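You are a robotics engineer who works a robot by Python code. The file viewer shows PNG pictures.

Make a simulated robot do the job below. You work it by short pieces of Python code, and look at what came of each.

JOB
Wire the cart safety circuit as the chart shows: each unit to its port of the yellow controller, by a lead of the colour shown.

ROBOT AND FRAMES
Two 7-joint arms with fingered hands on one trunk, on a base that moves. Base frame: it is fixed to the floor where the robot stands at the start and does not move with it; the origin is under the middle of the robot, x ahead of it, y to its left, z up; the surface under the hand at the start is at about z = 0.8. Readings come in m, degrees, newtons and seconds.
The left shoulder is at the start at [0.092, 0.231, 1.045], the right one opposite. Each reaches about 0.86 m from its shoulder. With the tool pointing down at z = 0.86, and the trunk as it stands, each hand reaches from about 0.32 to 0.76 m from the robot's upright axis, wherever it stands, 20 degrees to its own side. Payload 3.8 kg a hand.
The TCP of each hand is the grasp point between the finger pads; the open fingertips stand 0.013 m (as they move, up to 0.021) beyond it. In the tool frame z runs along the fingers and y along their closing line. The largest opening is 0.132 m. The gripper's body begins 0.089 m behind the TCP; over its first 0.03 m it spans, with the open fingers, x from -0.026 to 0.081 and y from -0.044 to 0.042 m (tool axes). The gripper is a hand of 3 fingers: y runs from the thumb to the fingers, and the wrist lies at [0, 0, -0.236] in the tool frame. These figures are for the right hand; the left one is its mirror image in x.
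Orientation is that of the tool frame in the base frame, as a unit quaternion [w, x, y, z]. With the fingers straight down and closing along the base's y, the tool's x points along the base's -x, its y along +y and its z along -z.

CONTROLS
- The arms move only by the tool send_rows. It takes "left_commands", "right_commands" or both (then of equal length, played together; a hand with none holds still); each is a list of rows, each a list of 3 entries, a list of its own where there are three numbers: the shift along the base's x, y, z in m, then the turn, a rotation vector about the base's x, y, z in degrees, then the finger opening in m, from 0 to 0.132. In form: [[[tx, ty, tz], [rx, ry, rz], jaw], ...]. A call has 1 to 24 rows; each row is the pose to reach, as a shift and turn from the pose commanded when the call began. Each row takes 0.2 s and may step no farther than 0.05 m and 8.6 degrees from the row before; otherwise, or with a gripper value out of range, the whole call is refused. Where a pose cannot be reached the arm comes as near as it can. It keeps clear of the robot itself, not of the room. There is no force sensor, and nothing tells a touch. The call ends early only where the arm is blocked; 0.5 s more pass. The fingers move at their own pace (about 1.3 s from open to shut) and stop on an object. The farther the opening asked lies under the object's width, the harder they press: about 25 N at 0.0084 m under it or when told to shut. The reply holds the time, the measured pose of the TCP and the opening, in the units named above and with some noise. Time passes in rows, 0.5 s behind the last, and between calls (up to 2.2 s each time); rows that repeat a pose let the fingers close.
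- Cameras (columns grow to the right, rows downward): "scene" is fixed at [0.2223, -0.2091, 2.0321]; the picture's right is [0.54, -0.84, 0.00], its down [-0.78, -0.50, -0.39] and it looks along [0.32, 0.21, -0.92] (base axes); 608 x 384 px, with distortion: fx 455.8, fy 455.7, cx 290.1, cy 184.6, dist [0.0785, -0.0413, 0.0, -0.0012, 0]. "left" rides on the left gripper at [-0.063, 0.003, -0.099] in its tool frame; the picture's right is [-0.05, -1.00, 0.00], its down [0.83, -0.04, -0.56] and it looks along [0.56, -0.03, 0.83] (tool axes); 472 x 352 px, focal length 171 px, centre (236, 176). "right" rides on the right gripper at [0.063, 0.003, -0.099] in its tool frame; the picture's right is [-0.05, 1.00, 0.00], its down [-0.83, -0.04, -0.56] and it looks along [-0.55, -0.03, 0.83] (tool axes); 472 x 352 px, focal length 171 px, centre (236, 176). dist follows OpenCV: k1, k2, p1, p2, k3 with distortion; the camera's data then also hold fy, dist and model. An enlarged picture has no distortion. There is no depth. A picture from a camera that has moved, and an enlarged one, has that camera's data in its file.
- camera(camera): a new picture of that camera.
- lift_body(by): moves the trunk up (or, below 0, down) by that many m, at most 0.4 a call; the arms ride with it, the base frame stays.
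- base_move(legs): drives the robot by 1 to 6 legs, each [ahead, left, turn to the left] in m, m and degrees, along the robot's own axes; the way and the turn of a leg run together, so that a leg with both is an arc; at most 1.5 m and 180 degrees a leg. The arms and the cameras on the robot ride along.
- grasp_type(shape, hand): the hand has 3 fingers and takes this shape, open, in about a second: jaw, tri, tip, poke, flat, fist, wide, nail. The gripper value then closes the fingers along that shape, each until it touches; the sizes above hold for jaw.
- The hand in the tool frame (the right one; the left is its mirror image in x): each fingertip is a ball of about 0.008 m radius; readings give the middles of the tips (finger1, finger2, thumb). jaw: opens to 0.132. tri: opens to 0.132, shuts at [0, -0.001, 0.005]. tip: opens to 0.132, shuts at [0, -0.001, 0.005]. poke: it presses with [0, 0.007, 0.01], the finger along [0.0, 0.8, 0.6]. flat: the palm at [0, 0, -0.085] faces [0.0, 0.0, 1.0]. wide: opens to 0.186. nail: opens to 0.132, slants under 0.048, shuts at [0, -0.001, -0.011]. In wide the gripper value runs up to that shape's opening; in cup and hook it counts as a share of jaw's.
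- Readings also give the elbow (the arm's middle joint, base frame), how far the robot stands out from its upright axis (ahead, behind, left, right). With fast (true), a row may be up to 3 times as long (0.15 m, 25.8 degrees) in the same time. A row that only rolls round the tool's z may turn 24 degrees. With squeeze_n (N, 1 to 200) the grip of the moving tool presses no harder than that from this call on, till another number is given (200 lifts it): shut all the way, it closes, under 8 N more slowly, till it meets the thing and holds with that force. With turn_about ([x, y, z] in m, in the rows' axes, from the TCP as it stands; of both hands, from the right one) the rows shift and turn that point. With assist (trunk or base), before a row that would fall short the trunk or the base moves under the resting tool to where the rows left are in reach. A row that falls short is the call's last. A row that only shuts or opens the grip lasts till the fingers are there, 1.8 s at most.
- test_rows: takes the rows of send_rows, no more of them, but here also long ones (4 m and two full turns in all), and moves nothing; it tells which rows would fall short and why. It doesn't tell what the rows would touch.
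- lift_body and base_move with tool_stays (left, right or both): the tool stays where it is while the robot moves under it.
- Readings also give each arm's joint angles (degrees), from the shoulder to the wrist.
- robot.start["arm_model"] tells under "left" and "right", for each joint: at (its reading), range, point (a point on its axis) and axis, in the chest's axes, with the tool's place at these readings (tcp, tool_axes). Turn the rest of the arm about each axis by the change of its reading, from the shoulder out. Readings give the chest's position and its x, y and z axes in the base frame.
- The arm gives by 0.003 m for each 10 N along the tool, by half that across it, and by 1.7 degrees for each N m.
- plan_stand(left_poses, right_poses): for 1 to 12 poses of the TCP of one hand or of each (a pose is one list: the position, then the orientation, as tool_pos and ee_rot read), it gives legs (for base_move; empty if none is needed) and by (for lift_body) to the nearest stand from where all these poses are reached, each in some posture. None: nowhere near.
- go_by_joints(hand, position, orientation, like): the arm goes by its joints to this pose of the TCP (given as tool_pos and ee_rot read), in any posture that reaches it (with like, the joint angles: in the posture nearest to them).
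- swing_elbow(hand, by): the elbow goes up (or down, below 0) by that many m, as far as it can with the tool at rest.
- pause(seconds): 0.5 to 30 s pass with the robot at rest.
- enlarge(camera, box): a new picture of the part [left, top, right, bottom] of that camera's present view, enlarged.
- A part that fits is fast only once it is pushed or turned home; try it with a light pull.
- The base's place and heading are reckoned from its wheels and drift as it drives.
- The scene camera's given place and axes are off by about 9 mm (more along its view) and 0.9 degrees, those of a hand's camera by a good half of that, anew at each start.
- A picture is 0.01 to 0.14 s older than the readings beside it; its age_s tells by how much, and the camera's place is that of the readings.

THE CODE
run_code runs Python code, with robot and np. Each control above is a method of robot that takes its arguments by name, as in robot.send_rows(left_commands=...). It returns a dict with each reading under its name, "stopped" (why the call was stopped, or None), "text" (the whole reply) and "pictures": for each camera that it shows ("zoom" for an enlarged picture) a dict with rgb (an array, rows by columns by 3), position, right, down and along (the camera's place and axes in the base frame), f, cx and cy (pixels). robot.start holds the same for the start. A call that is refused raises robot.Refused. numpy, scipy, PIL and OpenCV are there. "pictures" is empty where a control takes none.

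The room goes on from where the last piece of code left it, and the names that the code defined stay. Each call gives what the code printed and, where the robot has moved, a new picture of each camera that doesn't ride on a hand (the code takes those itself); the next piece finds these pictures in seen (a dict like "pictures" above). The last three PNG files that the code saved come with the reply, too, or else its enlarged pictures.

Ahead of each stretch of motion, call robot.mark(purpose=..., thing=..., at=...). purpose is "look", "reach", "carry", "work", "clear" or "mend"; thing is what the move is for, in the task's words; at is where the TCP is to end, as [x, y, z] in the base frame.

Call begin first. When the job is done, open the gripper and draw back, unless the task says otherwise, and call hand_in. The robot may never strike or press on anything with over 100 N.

Request:
begin()

```text
The code runs in /workdir/runs/start0.
clock: 0.0
left_tool_pos: [0.4904, 0.295, 1.1352]
left_ee_rot: [0.001, 0.0, 1.0, -0.001]
left_opening: 0.1321
left_shape: jaw
left_fingertips: [[-0.0124, 0.0737, 0.0049], [0.0124, 0.0742, 0.0048], [0.0003, -0.075, 0.0033]]
left_joint angles: [165.0, 77.6, -99.6, 78.4, -58.7, 115.2, -52.9]
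left_elbow: [0.2645, 0.4318, 1.2292]
right_tool_pos: [0.4022, -0.1779, 1.0597]
right_ee_rot: [0.0, 0.0, 1.0, 0.0]
right_opening: 0.132
right_shape: jaw
right_fingertips: [[0.0119, 0.0746, 0.0049], [-0.012, 0.0736, 0.0056], [0.0001, -0.075, 0.0036]]
right_joint angles: [133.5, 73.1, -54.0, 110.2, 123.1, -115.2, -11.5]
right_elbow: [0.3239, -0.4287, 1.155]
trunk travel left (down, up): [-0.325, 0.157]
robot x, y, heading: [-0.0031, -0.0003, -0.2]
stands out: [0.577, 0.283, 0.506, 0.502]
chest position: [0.0506, 0.0004, 1.0239]
chest axes: [[0.8578, 0.0, -0.514], [0.0, 1.0, 0.0], [0.514, 0.0, 0.8578]]
at 0 s; pictures: scene
```

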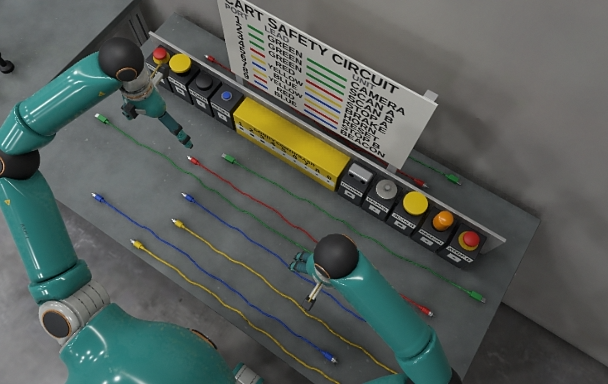

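```python
from PIL import Image
import json
def save(p,name,scale=1):
    im=Image.fromarray(np.asarray(p['rgb']).astype(np.uint8))
    if scale!=1: im=im.resize((int(im.width*scale),int(im.height*scale)),Image.LANCZOS)
    im.save(name)
print(robot.start.keys())
print(robot.start['text'])
print(robot.start['arm_model'])
r=robot.enlarge(camera='scene',box=[205,0,445,180]); p=r['pictures']['zoom']; print({k:v for k,v in p.items() if k!='rgb'},p['rgb'].shape); save(p,'a.png')
r=robot.camera(camera='left'); pl=r['pictures']['left']; save(pl,'b.png',2);print({k:v for k,v in pl.items() if k!='rgb'})
r=robot.camera(camera='right'); pr=r['pictures']['right']; save(pr,'c.png',2);print({k:v for k,v in pr.items() if k!='rgb'})
```

```text
dict_keys(['stopped', 'text', 'clock', 'left_tool_pos', 'left_ee_rot', 'left_opening', 'left_shape', 'left_fingertips', 'left_joint angles', 'left_elbow', 'right_tool_pos', 'right_ee_rot', 'right_opening', 'right_shape', 'right_fingertips', 'right_joint angles', 'right_elbow', 'trunk travel left (down, up)', 'robot x, y, heading', 'stands out', 'chest position', 'chest axes', 'pictures', 'arm_model'])
clock: 0.0
left_tool_pos: [0.4904, 0.295, 1.1352]
left_ee_rot: [0.001, 0.0, 1.0, -0.001]
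left_opening: 0.1321
left_shape: jaw
left_fingertips: [[-0.0124, 0.0737, 0.0049], [0.0124, 0.0742, 0.0048], [0.0003, -0.075, 0.0033]]
left_joint angles: [165.0, 77.6, -99.6, 78.4, -58.7, 115.2, -52.9]
left_elbow: [0.2645, 0.4318, 1.2292]
right_tool_pos: [0.4022, -0.1779, 1.0597]
right_ee_rot: [0.0, 0.0, 1.0, 0.0]
right_opening: 0.132
right_shape: jaw
right_fingertips: [[0.0119, 0.0746, 0.0049], [-0.012, 0.0736, 0.0056], [0.0001, -0.075, 0.0036]]
right_joint angles: [133.5, 73.1, -54.0, 110.2, 123.1, -115.2, -11.5]
right_elbow: [0.3239, -0.4287, 1.155]
trunk travel left (down, up): [-0.325, 0.157]
robot x, y, heading: [-0.0031, -0.0003, -0.2]
stands out: [0.577, 0.283, 0.506, 0.502]
chest position: [0.0506, 0.0004, 1.0239]
chest axes: [[0.8578, 0.0, -0.514], [0.0, 1.0, 0.0], [0.514, 0.0, 0.8578]]
{'left': {'at': [165.02, 77.65, -99.61, 78.44, -58.73, 115.16, -52.94], 'range': [[-66.0, 170.0], [-23.0, 147.0], [-147.0, 147.0], [2.0, 144.0], [-164.0, 164.0], [-115.0, 115.0], [-172.0, 172.0]], 'point': [[0.02, 0.1739, 0.0], [0.0253, 0.2311, 0.0383], [0.0376, 0.2978, 0.1072], [0.0777, 0.433, 0.2859], [0.1173, 0.4054, 0.3731], [0.1984, 0.2953, 0.5223], [0.2267, 0.2952, 0.4751]], 'axis': [[0.0, -0.9553, -0.2955], [-0.966, -0.0764, 0.2469], [-0.1274, -0.6904, -0.7121], [0.9149, 0.1954, -0.3532], [-0.4007, 0.5441, -0.7372], [0.516, 0.7989, 0.3091], [-0.5148, 0.0009, 0.8573]], 'slides': [False, False, False, False, False, False, False], 'tcp': [0.3201, 0.295, 0.3197], 'tool_axes': [[-0.8573, -0.0014, -0.5148], [-0.0008, 1.0, -0.0015], [0.5148, -0.0009, -0.8573]]}, 'right': {'at': [133.46, 73.13, -54.01, 110.22, 123.12, -115.17, -11.52], 'range': [[-66.0, 170.0], [-23.0, 147.0], [-147.0, 147.0], [2.0, 144.0], [-164.0, 164.0], [-115.0, 115.0], [-172.0, 172.0]], 'point': [[0.02, -0.1739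, 0.0], [0.0348, -0.2327, 0.0329], [0.0741, -0.2983, 0.0922], [0.1683, -0.4306, 0.2516], [0.1744, -0.3579, 0.3195], [0.1616, -0.1785, 0.4123], [0.1899, -0.1785, 0.3651]], 'axis': [[0.0, -0.9553, 0.2955], [0.6879, -0.2145, -0.6934], [0.4065, -0.6776, 0.6128], [-0.9099, -0.2398, 0.3384], [-0.0632, 0.8866, 0.4582], [0.8405, -0.2002, 0.5034], [0.5139, 0.0003, -0.8578]], 'slides': [False, False, False, False, False, False, False], 'tcp': [0.2831, -0.1784, 0.2095], 'tool_axes': [[-0.8578, 0.0005, -0.5139], [0.0002, 1.0, 0.0005], [0.5139, 0.0003, -0.8578]]}}
{'position': array([ 0.2223, -0.2091,  2.0321]), 'right': array([ 0.54  , -0.8417,  0.    ]), 'down': array([-0.7767, -0.4983, -0.3852]), 'along': array([ 0.3242,  0.208 , -0.9228]), 'f': 983.4, 'cx': 229.4, 'cy': 393.7, 'age_s': 0.101} (384, 608, 3)
{'position': array([0.5531, 0.299 , 1.2341]), 'right': array([ 5.460e-02, -9.985e-01,  3.000e-04]), 'down': array([-0.8309, -0.0452,  0.5547]), 'along': array([-0.5538, -0.0305, -0.832 ]), 'f': 171.2, 'cx': 236.0, 'cy': 176.0, 'age_s': 0.047}
{'position': array([ 0.3381, -0.1761,  1.1592]), 'right': array([5.330e-02, 9.986e-01, 3.000e-04]), 'down': array([ 0.8308, -0.0446,  0.5548]), 'along': array([ 0.5541, -0.0293, -0.8319]), 'f': 171.2, 'cx': 236.0, 'cy': 176.0, 'age_s': 0.031}
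at 0 s; pictures: a.png, b.png, c.png
```

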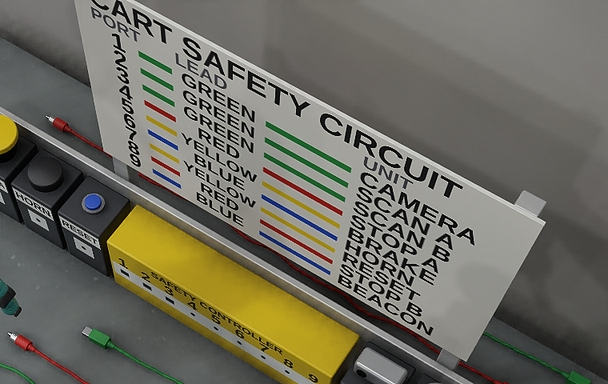

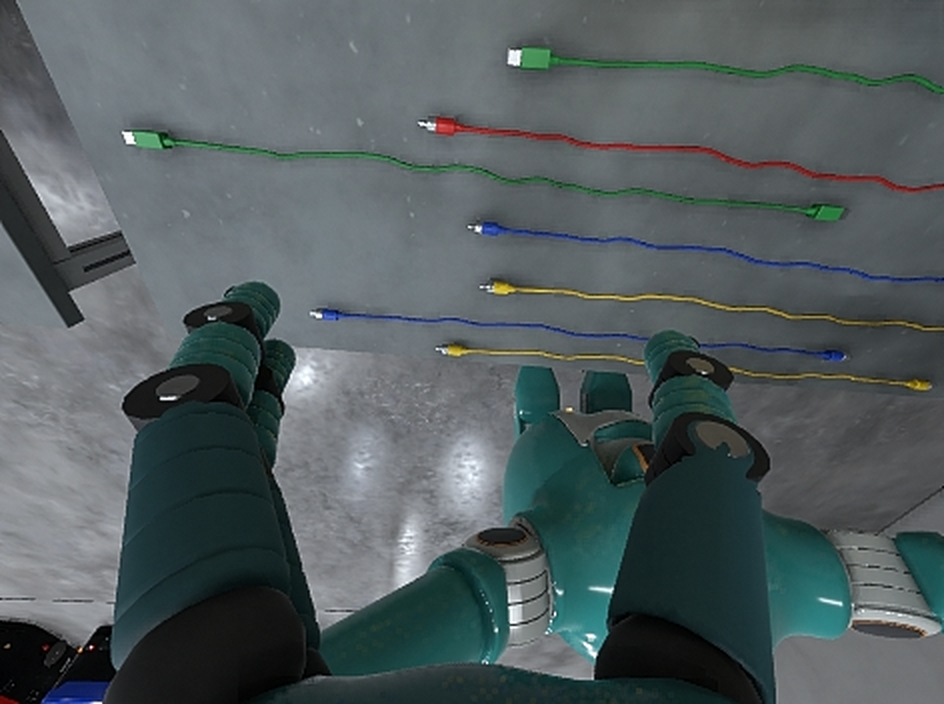

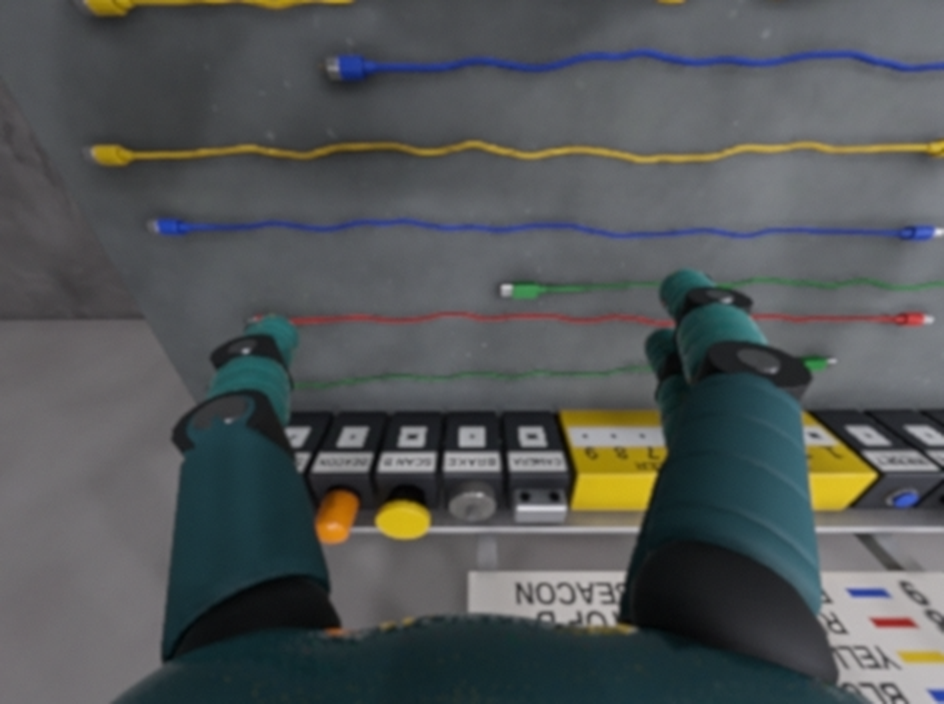

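```python
def zoom(cam,box,name=None,scale=1.5):
    r=robot.enlarge(camera=cam,box=box); p=r['pictures']['zoom']
    if name: save(p,name,scale)
    return p
z1=zoom('scene',[215,10,415,136],'a.png',2)
z2=zoom('scene',[130,30,290,140],'b.png',2)
z3=zoom('scene',[330,150,510,275],'c.png',2)
```

```text
at 0 s; pictures: a.png, b.png, c.png
```

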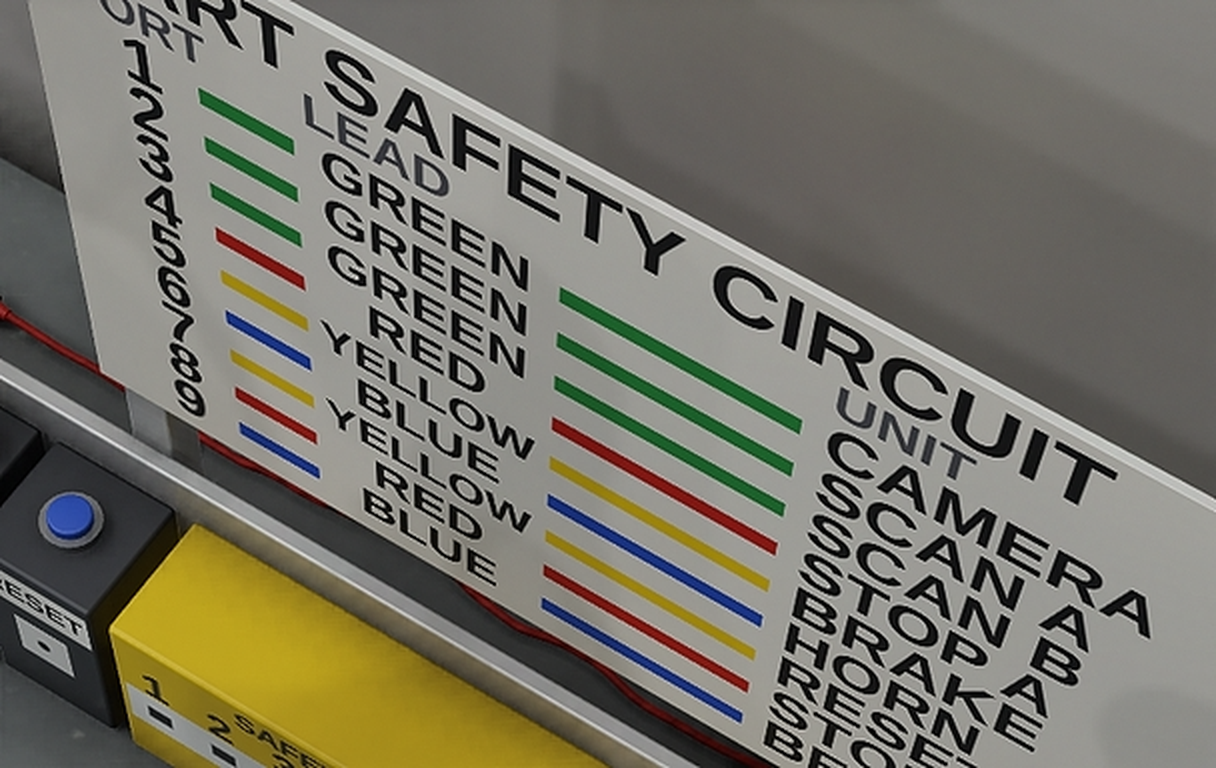

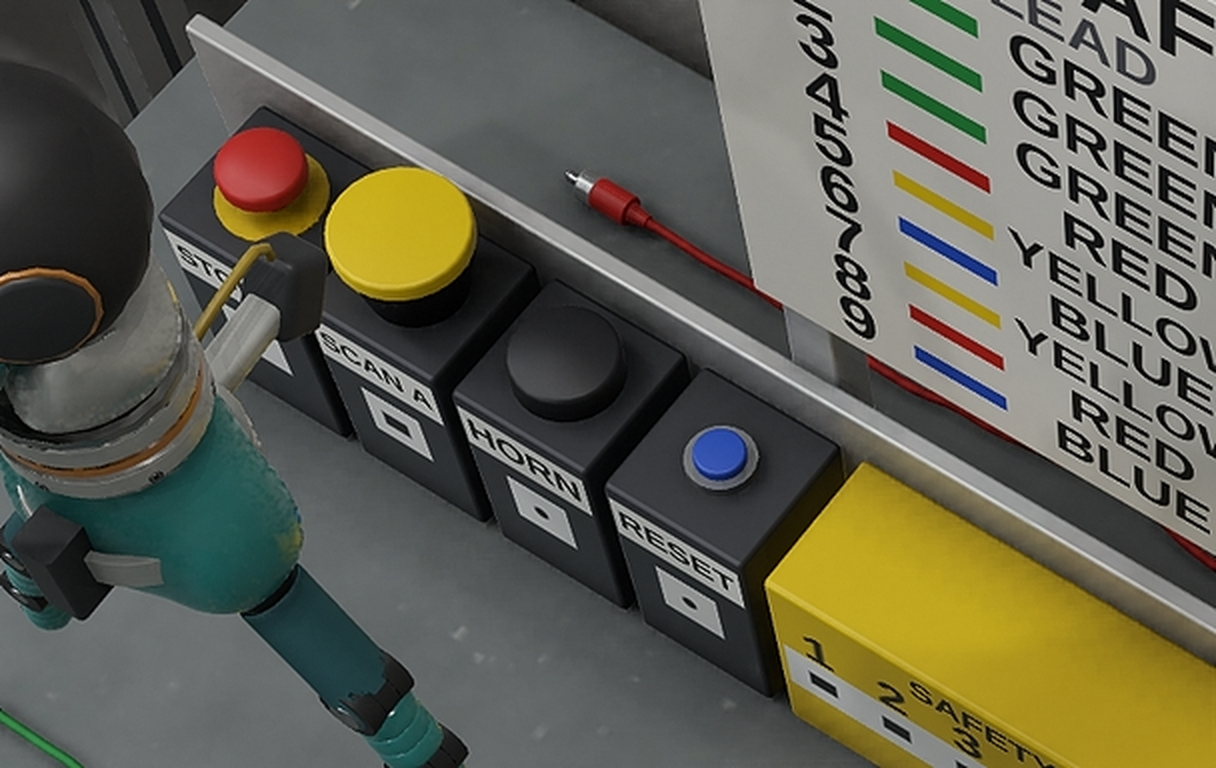

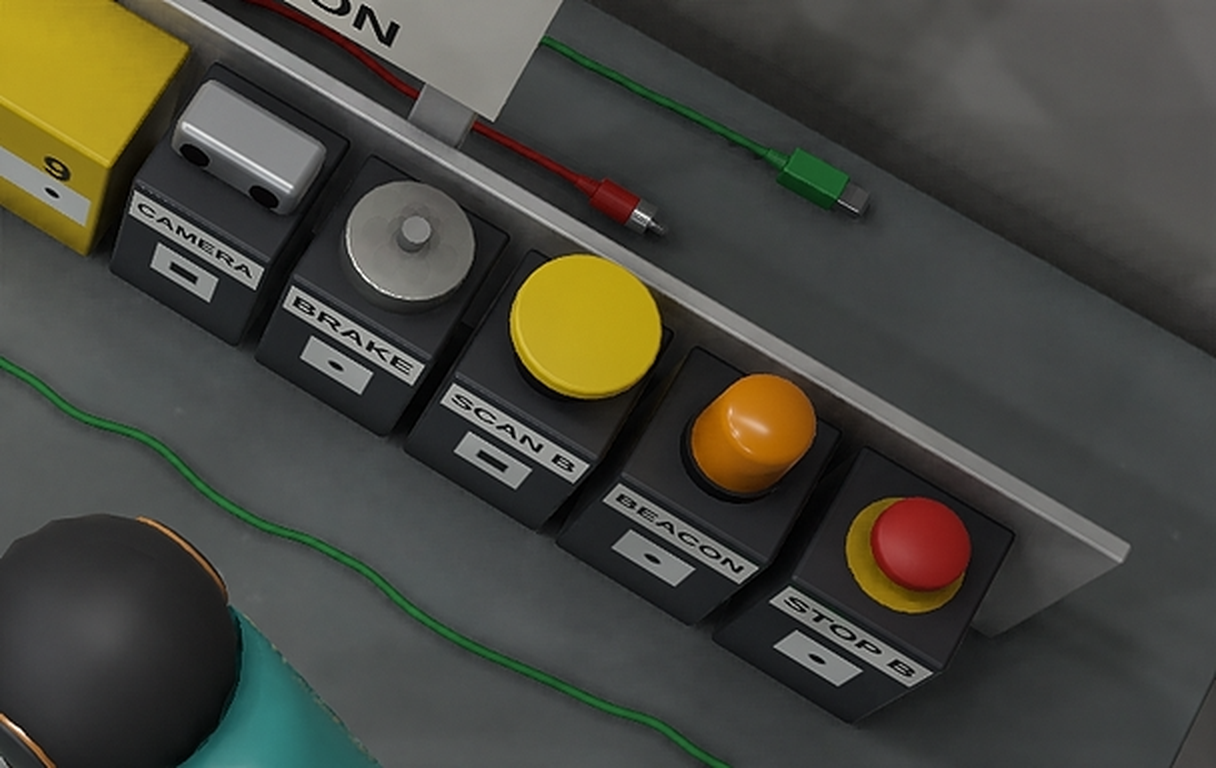

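```python
z4=zoom('scene',[225,95,365,195],'a.png',2)
z5=zoom('scene',[300,60,480,200],'b.png',2)
z6=zoom('scene',[60,80,400,384],'c.png',2)
```

```text
at 0 s; pictures: a.png, b.png, c.png
```

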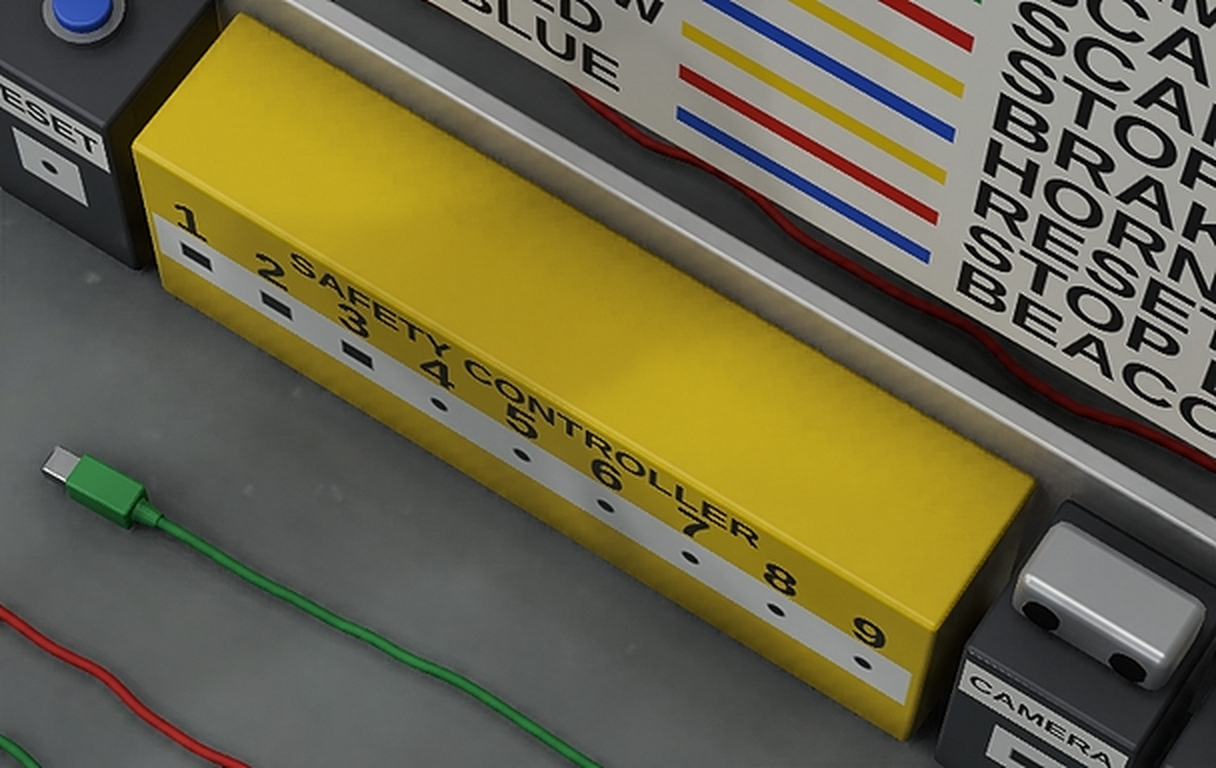

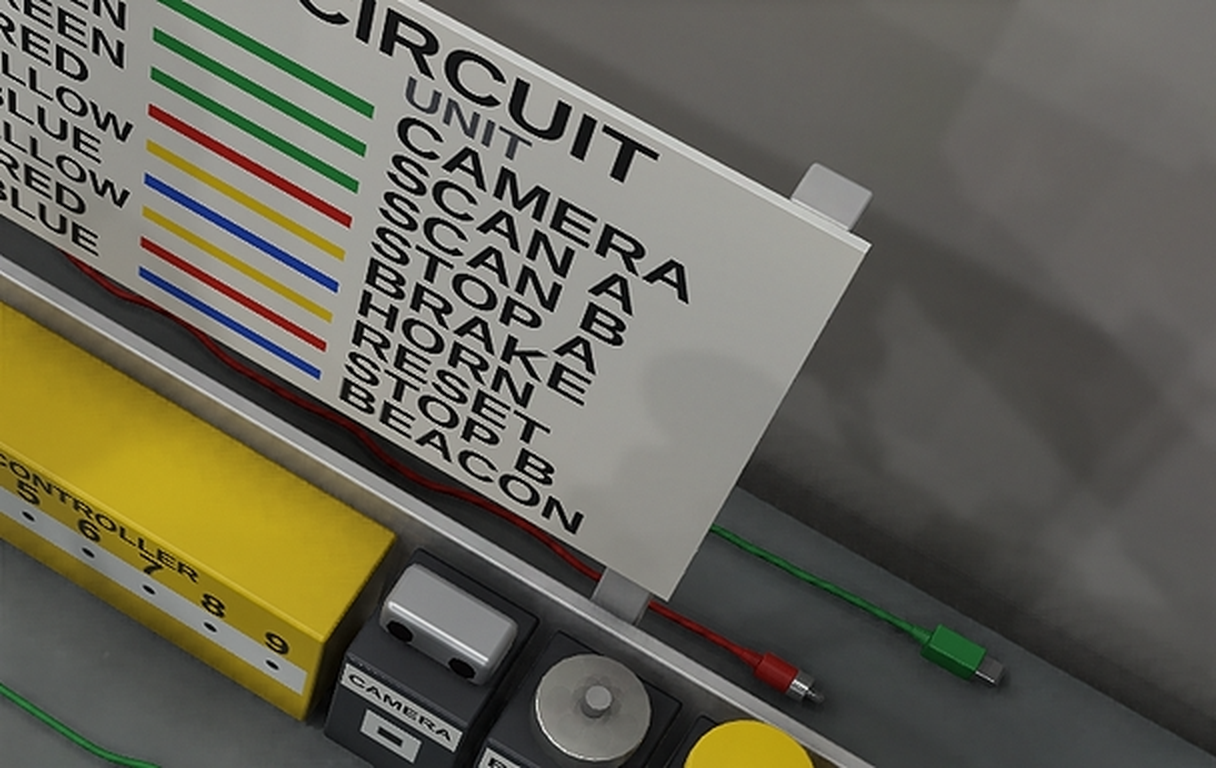

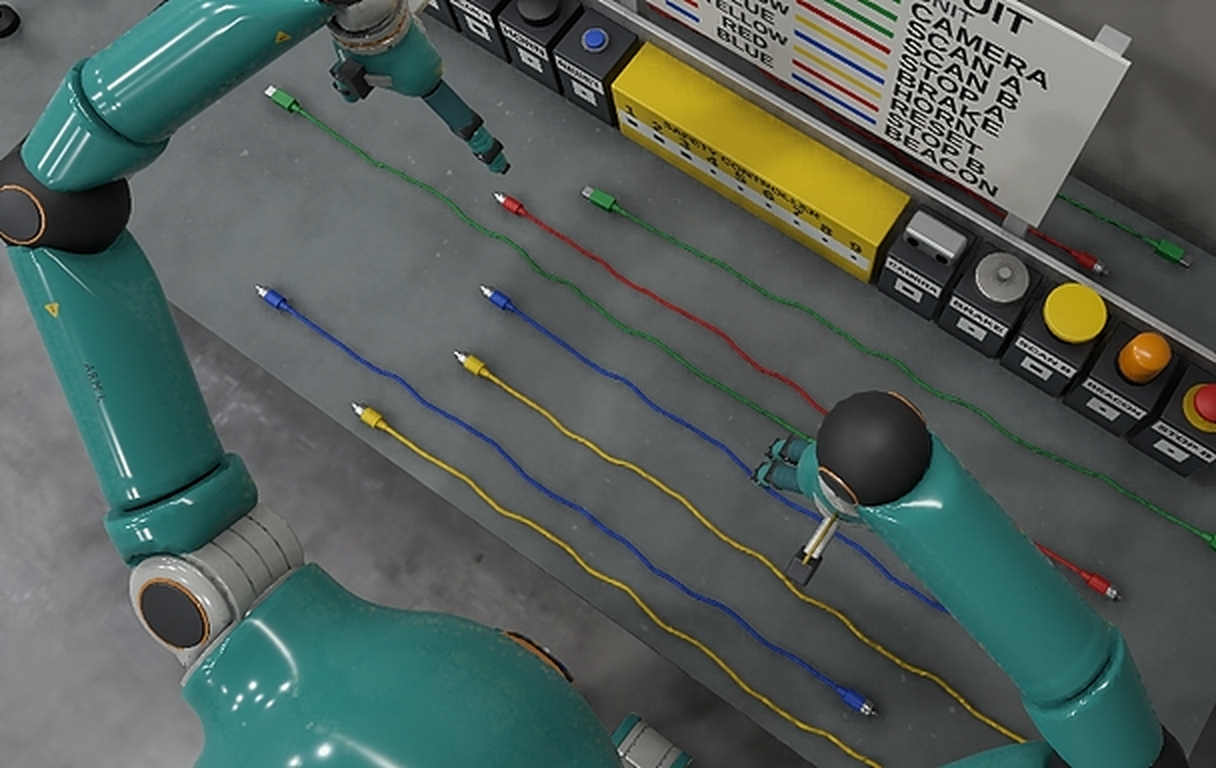

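```python
import cv2
from scipy.spatial.transform import Rotation as Rot
from scipy.optimize import least_squares
np.set_printoptions(precision=4,suppress=True,linewidth=160)
def Rc(p): return np.array([p['right'],p['down'],p['along']],float)
def ray(p,u,v):
    d=Rc(p).T@np.array([(u-p['cx'])/p['f'],(v-p['cy'])/p['f'],1.0]); return np.array(p['position'],float),d/np.linalg.norm(d)
def hit(p,u,v,val=0.8,ax=2):
    o,d=ray(p,u,v); return o+d*(val-o[ax])/d[ax]
def proj(p,X):
    c=(np.atleast_2d(X)-p['position'])@Rc(p).T
    return np.stack([p['cx']+p['f']*c[:,0]/c[:,2],p['cy']+p['f']*c[:,1]/c[:,2]],1)
zs=zoom('scene',[0,0,608,384]); print({k:v for k,v in zs.items() if k!='rgb'})
tiles=[]
for b in ([30,0,330,190],[280,0,580,190],[30,190,330,380],[280,194,580,384]):
    tiles.append(zoom('scene',b))
def topview(ps,x0,x1,y0,y1,res,z):
    xs=np.arange(x1,x0,-res); ys=np.arange(y1,y0,-res)
    X,Y=np.meshgrid(xs,ys,indexing='ij'); P=np.stack([X.ravel(),Y.ravel(),np.full(X.size,z)],1)
    out=np.zeros(X.shape+(3,),np.uint8)
    for p in ps:
        uv=proj(p,P).reshape(X.shape+(2,)).astype(np.float32)
        h,w=p['rgb'].shape[:2]
        im=cv2.remap(np.asarray(p['rgb']).astype(np.uint8),uv[...,0],uv[...,1],cv2.INTER_CUBIC)
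        m=(uv[...,0]>1)&(uv[...,0]<w-2)&(uv[...,1]>1)&(uv[...,1]<h-2)&(((P-p['position'])@np.array(p['along'])).reshape(X.shape)>0)
        out[m]=im[m]
    return out
def grid(out,x0,x1,y0,y1,res,step=0.1):
    out=out.copy()
    for x in np.arange(np.ceil(x0/step)*step,x1,step):
        r=int(round((x1-x)/res)); cv2.line(out,(0,r),(12,r),(255,255,255),1); cv2.putText(out,'%.2f'%x,(14,r+4),0,0.4,(255,255,255),1)
        for y in np.arange(np.ceil(y0/step)*step,y1,step):
            c=int(round((y1-y)/res)); cv2.drawMarker(out,(c,r),(255,255,255),cv2.MARKER_CROSS,5,1)
    for y in np.arange(np.ceil(y0/step)*step,y1,step):
        c=int(round((y1-y)/res)); cv2.putText(out,'%.2f'%y,(c-15,12),0,0.4,(255,255,255),1)
    return out
tv=topview([zs]+tiles,0.1,1.05,-0.75,0.75,0.001,0.8)
Image.fromarray(grid(tv,0.1,1.05,-0.75,0.75,0.001)).save('a.png')
tv=topview([pl],0.1,1.05,-0.75,0.75,0.001,0.8)
Image.fromarray(grid(tv,0.1,1.05,-0.75,0.75,0.001)).save('b.png')
tv=topview([pr],0.1,1.05,-0.75,0.75,0.001,0.8)
Image.fromarray(grid(tv,0.1,1.05,-0.75,0.75,0.001)).save('c.png')
```

```text
{'position': array([ 0.2223, -0.2091,  2.0321]), 'right': array([ 0.54  , -0.8417,  0.    ]), 'down': array([-0.7767, -0.4983, -0.3852]), 'along': array([ 0.3242,  0.208 , -0.9228]), 'f': 461.4, 'cx': 290.3, 'cy': 184.7, 'age_s': 0.101}
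at 0 s; pictures: a.png, b.png, c.png
```

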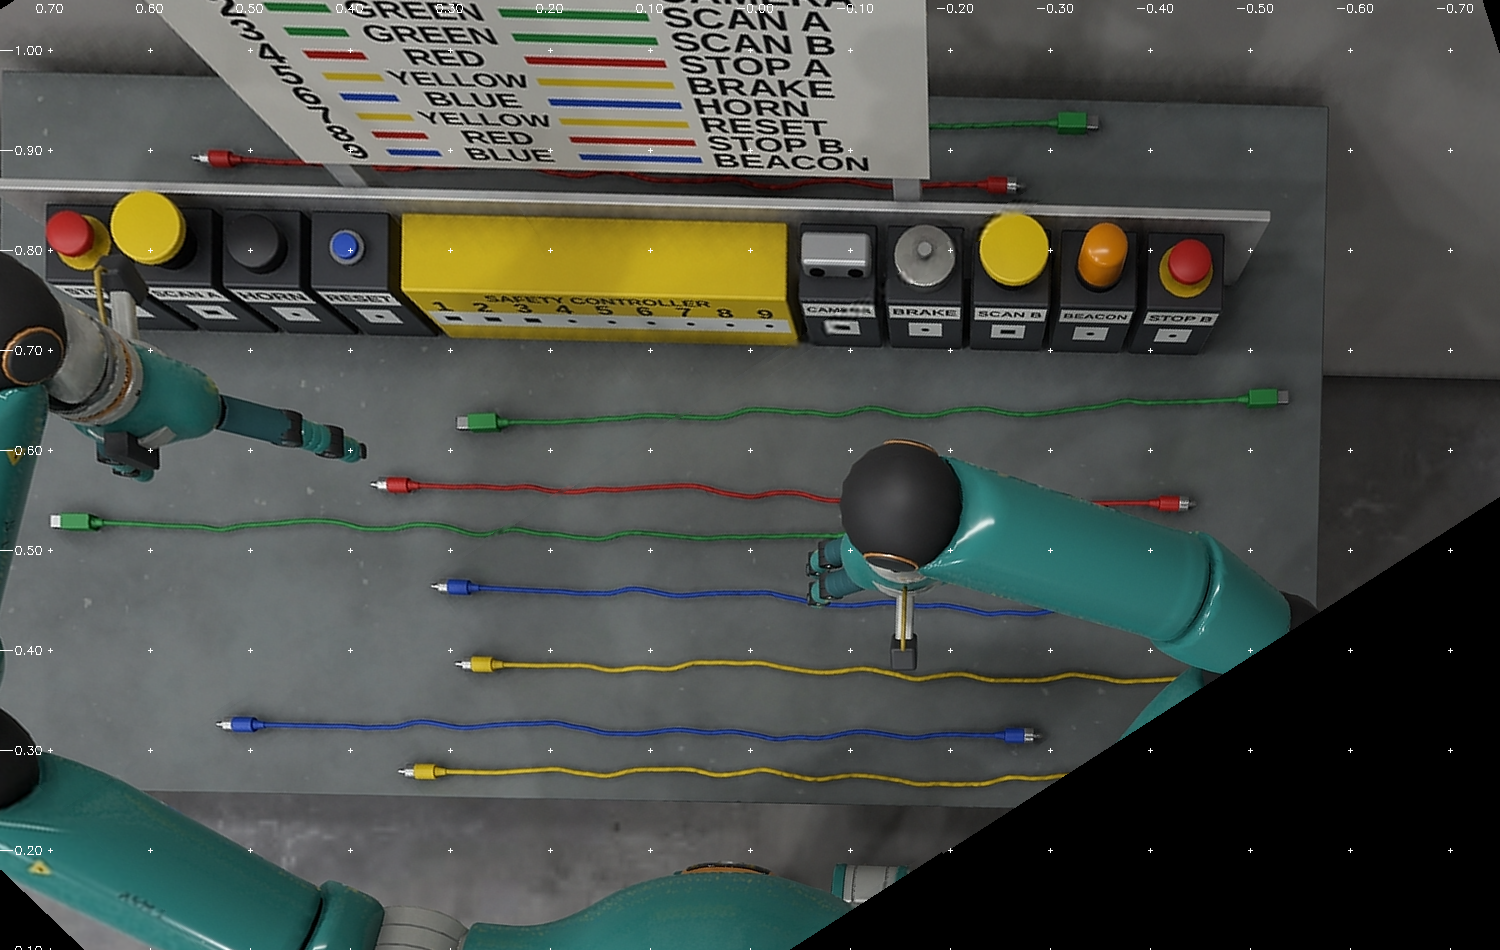

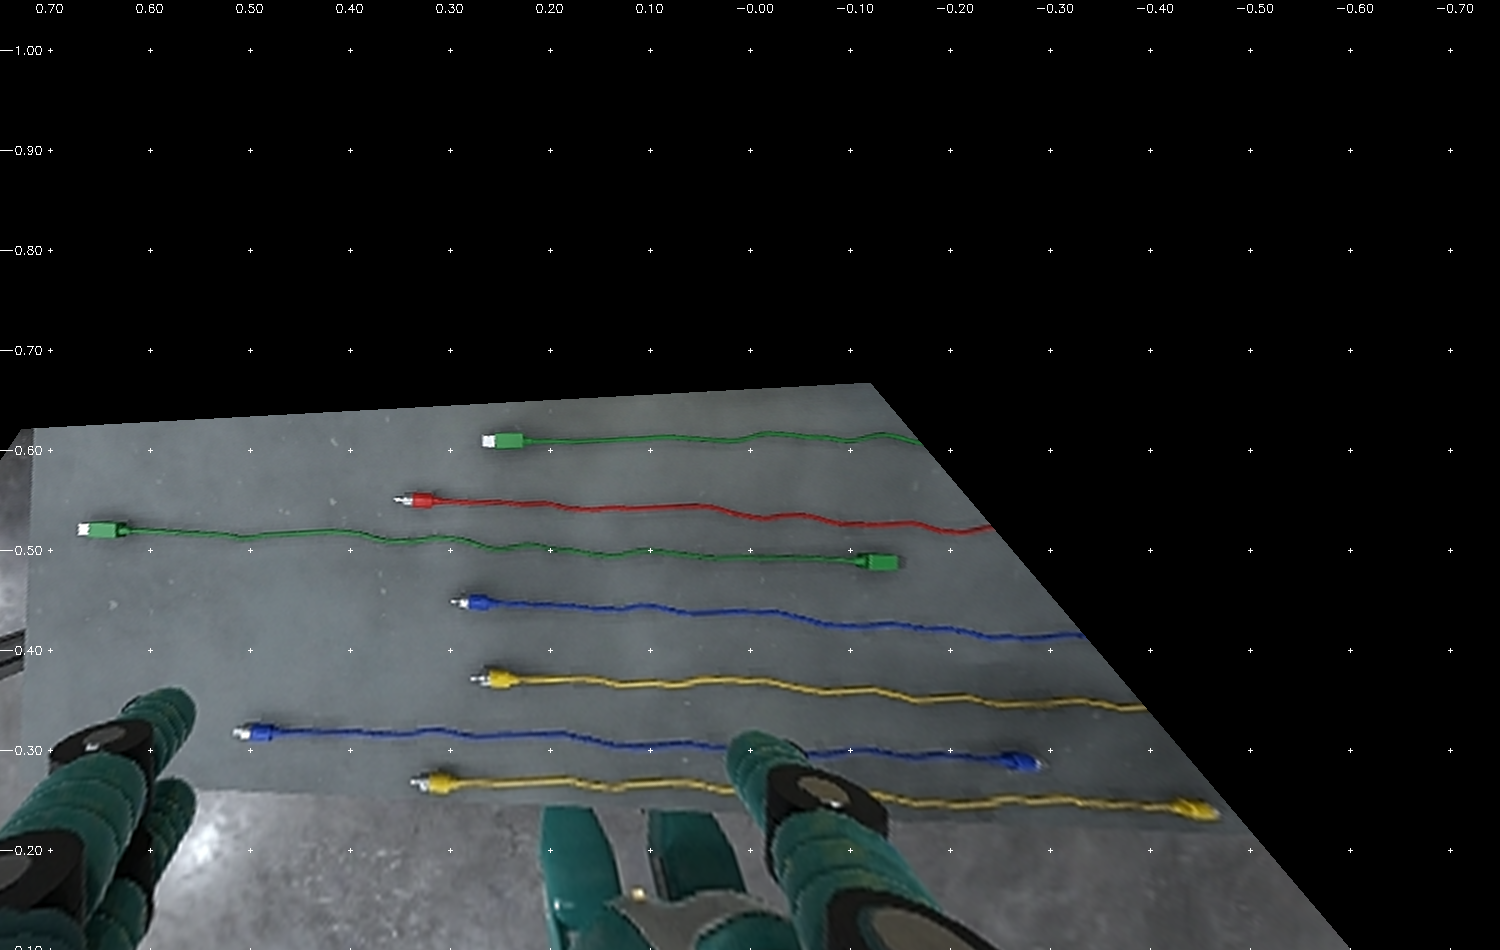

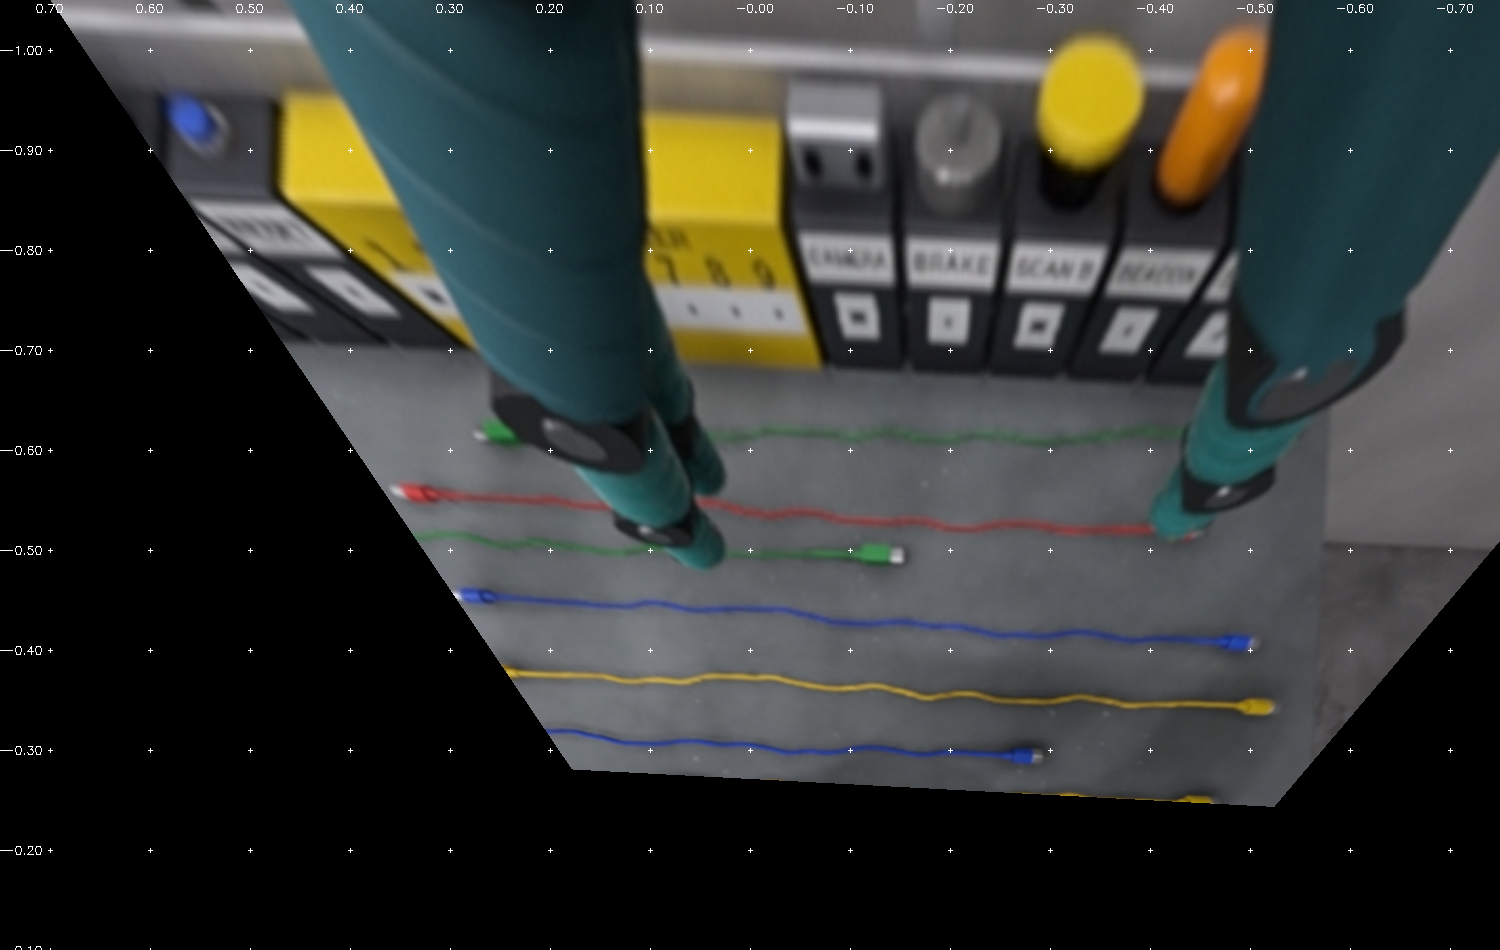

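```python
a=zoom('left',[200,10,280,70],'a.png',2); print(a['rgb'].shape,a['f'])
b=zoom('right',[150,10,230,70],'b.png',2); print(b['rgb'].shape,b['f'])
c=zoom('right',[200,190,320,280],'c.png',2)
```

```text
(352, 472, 3) 1004.3
(352, 472, 3) 1004.3
at 0 s; pictures: a.png, b.png, c.png
```

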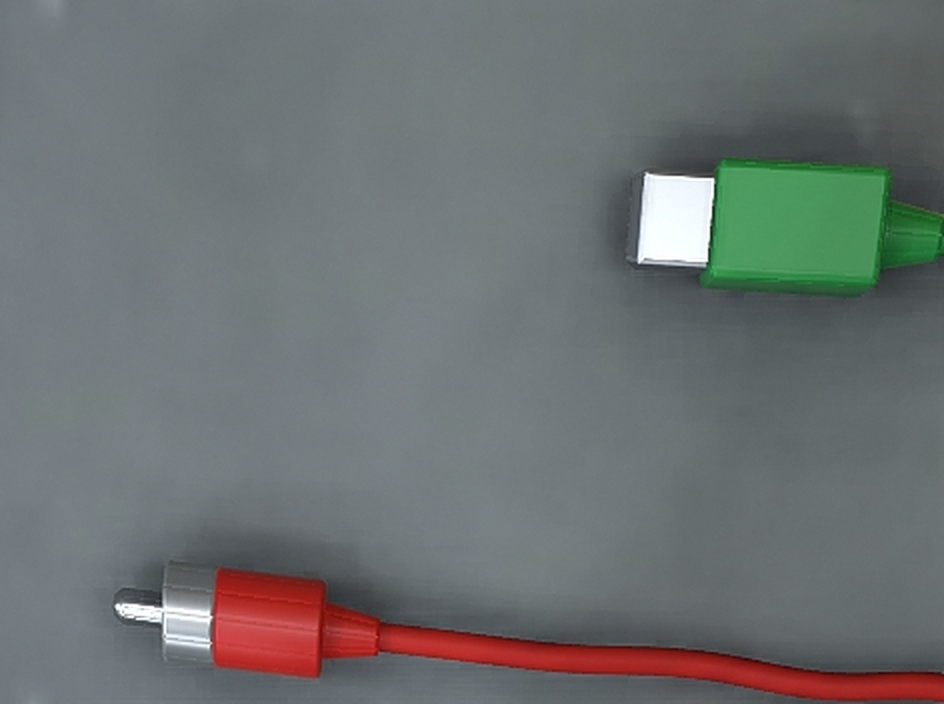

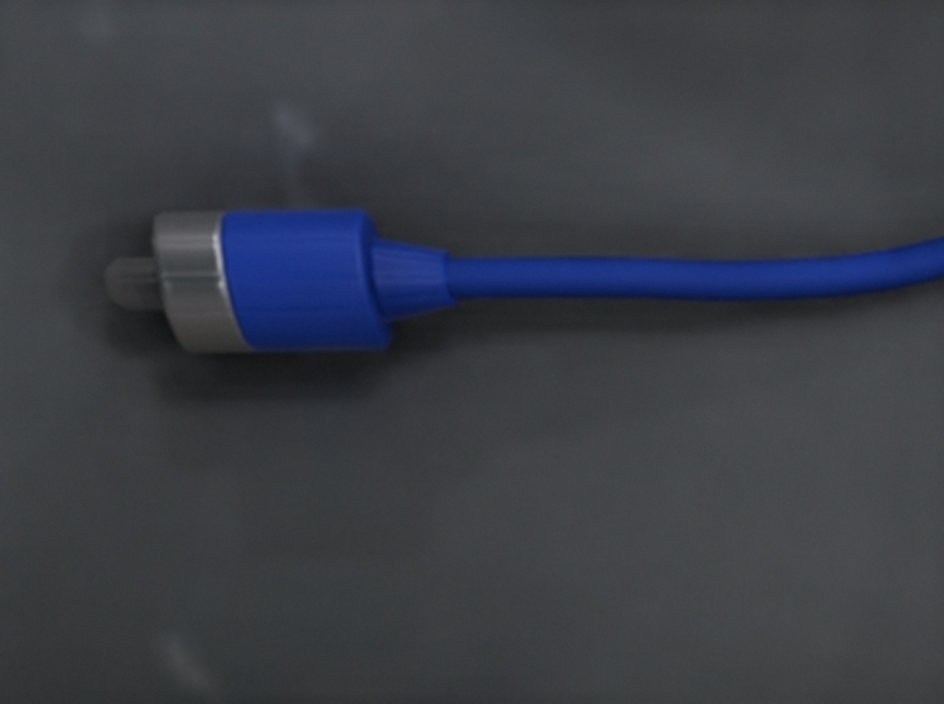

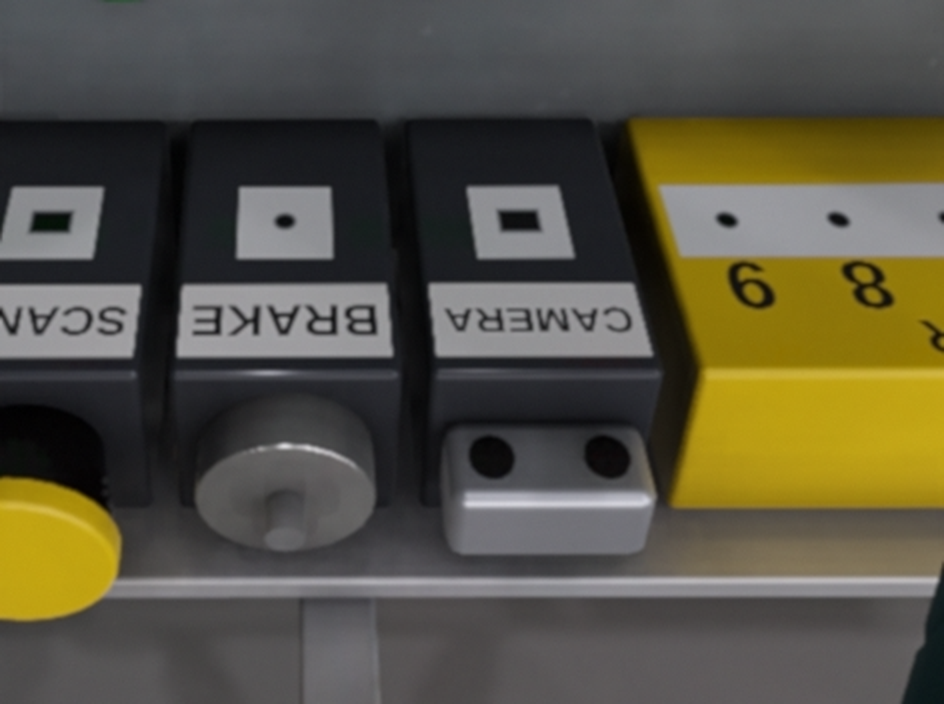

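```python
import time, os
print(os.cpu_count())
t=time.time()
for i in range(4):
    r=robot.enlarge(camera='right',box=[200,190,320,280]); p=r['pictures']['zoom']
    print(p['position'],p['along'],p['right'],p['f'],p['cx'],p['cy'],list(r.keys()) if i==0 else '', r.get('clock'))
print(r['text'])
print(time.time()-t)
r=robot.camera(camera='right'); print(r['text']); print(r.keys())
print([m for m in dir(robot) if not m.startswith('_')])
print(repr(p['position'].tolist()),p['along'].tolist())
```

```text
2
[ 0.3381 -0.1761  1.1592] [ 0.5541 -0.0293 -0.8319] [0.0533 0.9986 0.0003] 669.6 142.1 -54.8 ['stopped', 'text', '3.91 times; it has an f, cx and cy of its own', 'pictures'] None
[ 0.3381 -0.1761  1.1592] [ 0.5541 -0.0293 -0.8319] [0.0533 0.9986 0.0003] 669.6 142.1 -54.8  None
[ 0.3381 -0.1761  1.1592] [ 0.5541 -0.0293 -0.8319] [0.0533 0.9986 0.0003] 669.6 142.1 -54.8  None
[ 0.3381 -0.1761  1.1592] [ 0.5541 -0.0293 -0.8319] [0.0533 0.9986 0.0003] 669.6 142.1 -54.8  None
3.91 times; it has an f, cx and cy of its own
1.2741060256958008
taken
dict_keys(['stopped', 'text', 'taken', 'pictures'])
['Refused', 'start']
[0.3381, -0.1761, 1.1592] [0.5541, -0.0293, -0.8319]
at 0 s; pictures: 020_zoom.png, 021_zoom.png, 022_zoom.png
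```

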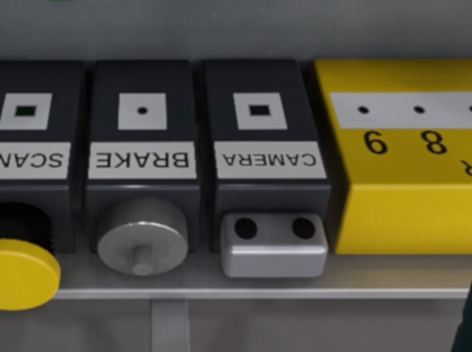

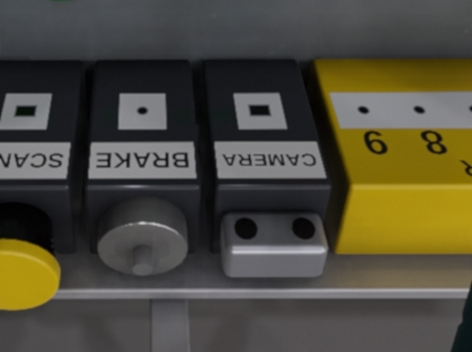

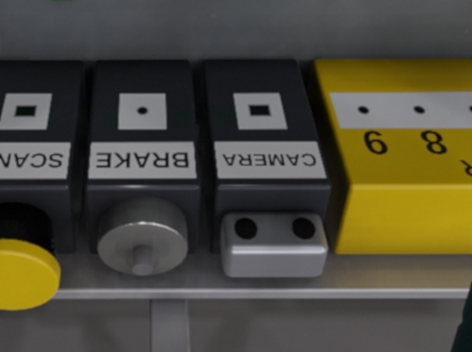

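```python
SIZE={'scene':(608,384),'left':(472,352),'right':(472,352)}
def tileset(cam,box,z):
    W,H=SIZE[cam]; w,h=W/z,H/z
    nx=max(1,int(np.ceil((box[2]-box[0]-w)/(w*0.93)))+1); ny=max(1,int(np.ceil((box[3]-box[1]-h)/(h*0.93)))+1)
    out=[]
    for x in np.linspace(box[0],box[2]-w,nx):
        for y in np.linspace(box[1],box[3]-h,ny):
            out.append(zoom(cam,[int(round(x)),int(round(y)),int(round(x+w)),int(round(y+h))]))
    return out
t=time.time()
TS=tileset('scene',[40,0,560,384],4)
TL=tileset('left',[0,0,472,210],4)
TR=tileset('right',[0,0,472,270],4)
print(len(TS),len(TL),len(TR),time.time()-t)
B=(0.2,0.75,-0.6,0.75); res=0.0005
TV={}
for n,T in (('s',TS),('l',TL),('r',TR)):
    TV[n]=topview(T,*B,res,0.8)
def hp(im):
    g=cv2.cvtColor(im,cv2.COLOR_RGB2GRAY).astype(np.float32)+5
    return np.log(cv2.GaussianBlur(g,(0,0),2))-np.log(cv2.GaussianBlur(g,(0,0),12))
for n,f in zip('slr','abc'):
    Image.fromarray(np.clip(128+hp(TV[n])*1200,0,255).astype(np.uint8)).resize((1620,660),Image.LANCZOS).save(f+'.png')
```

```text
20 15 20 22.093928575515747
at 0 s; pictures: a.png, b.png, c.png
```

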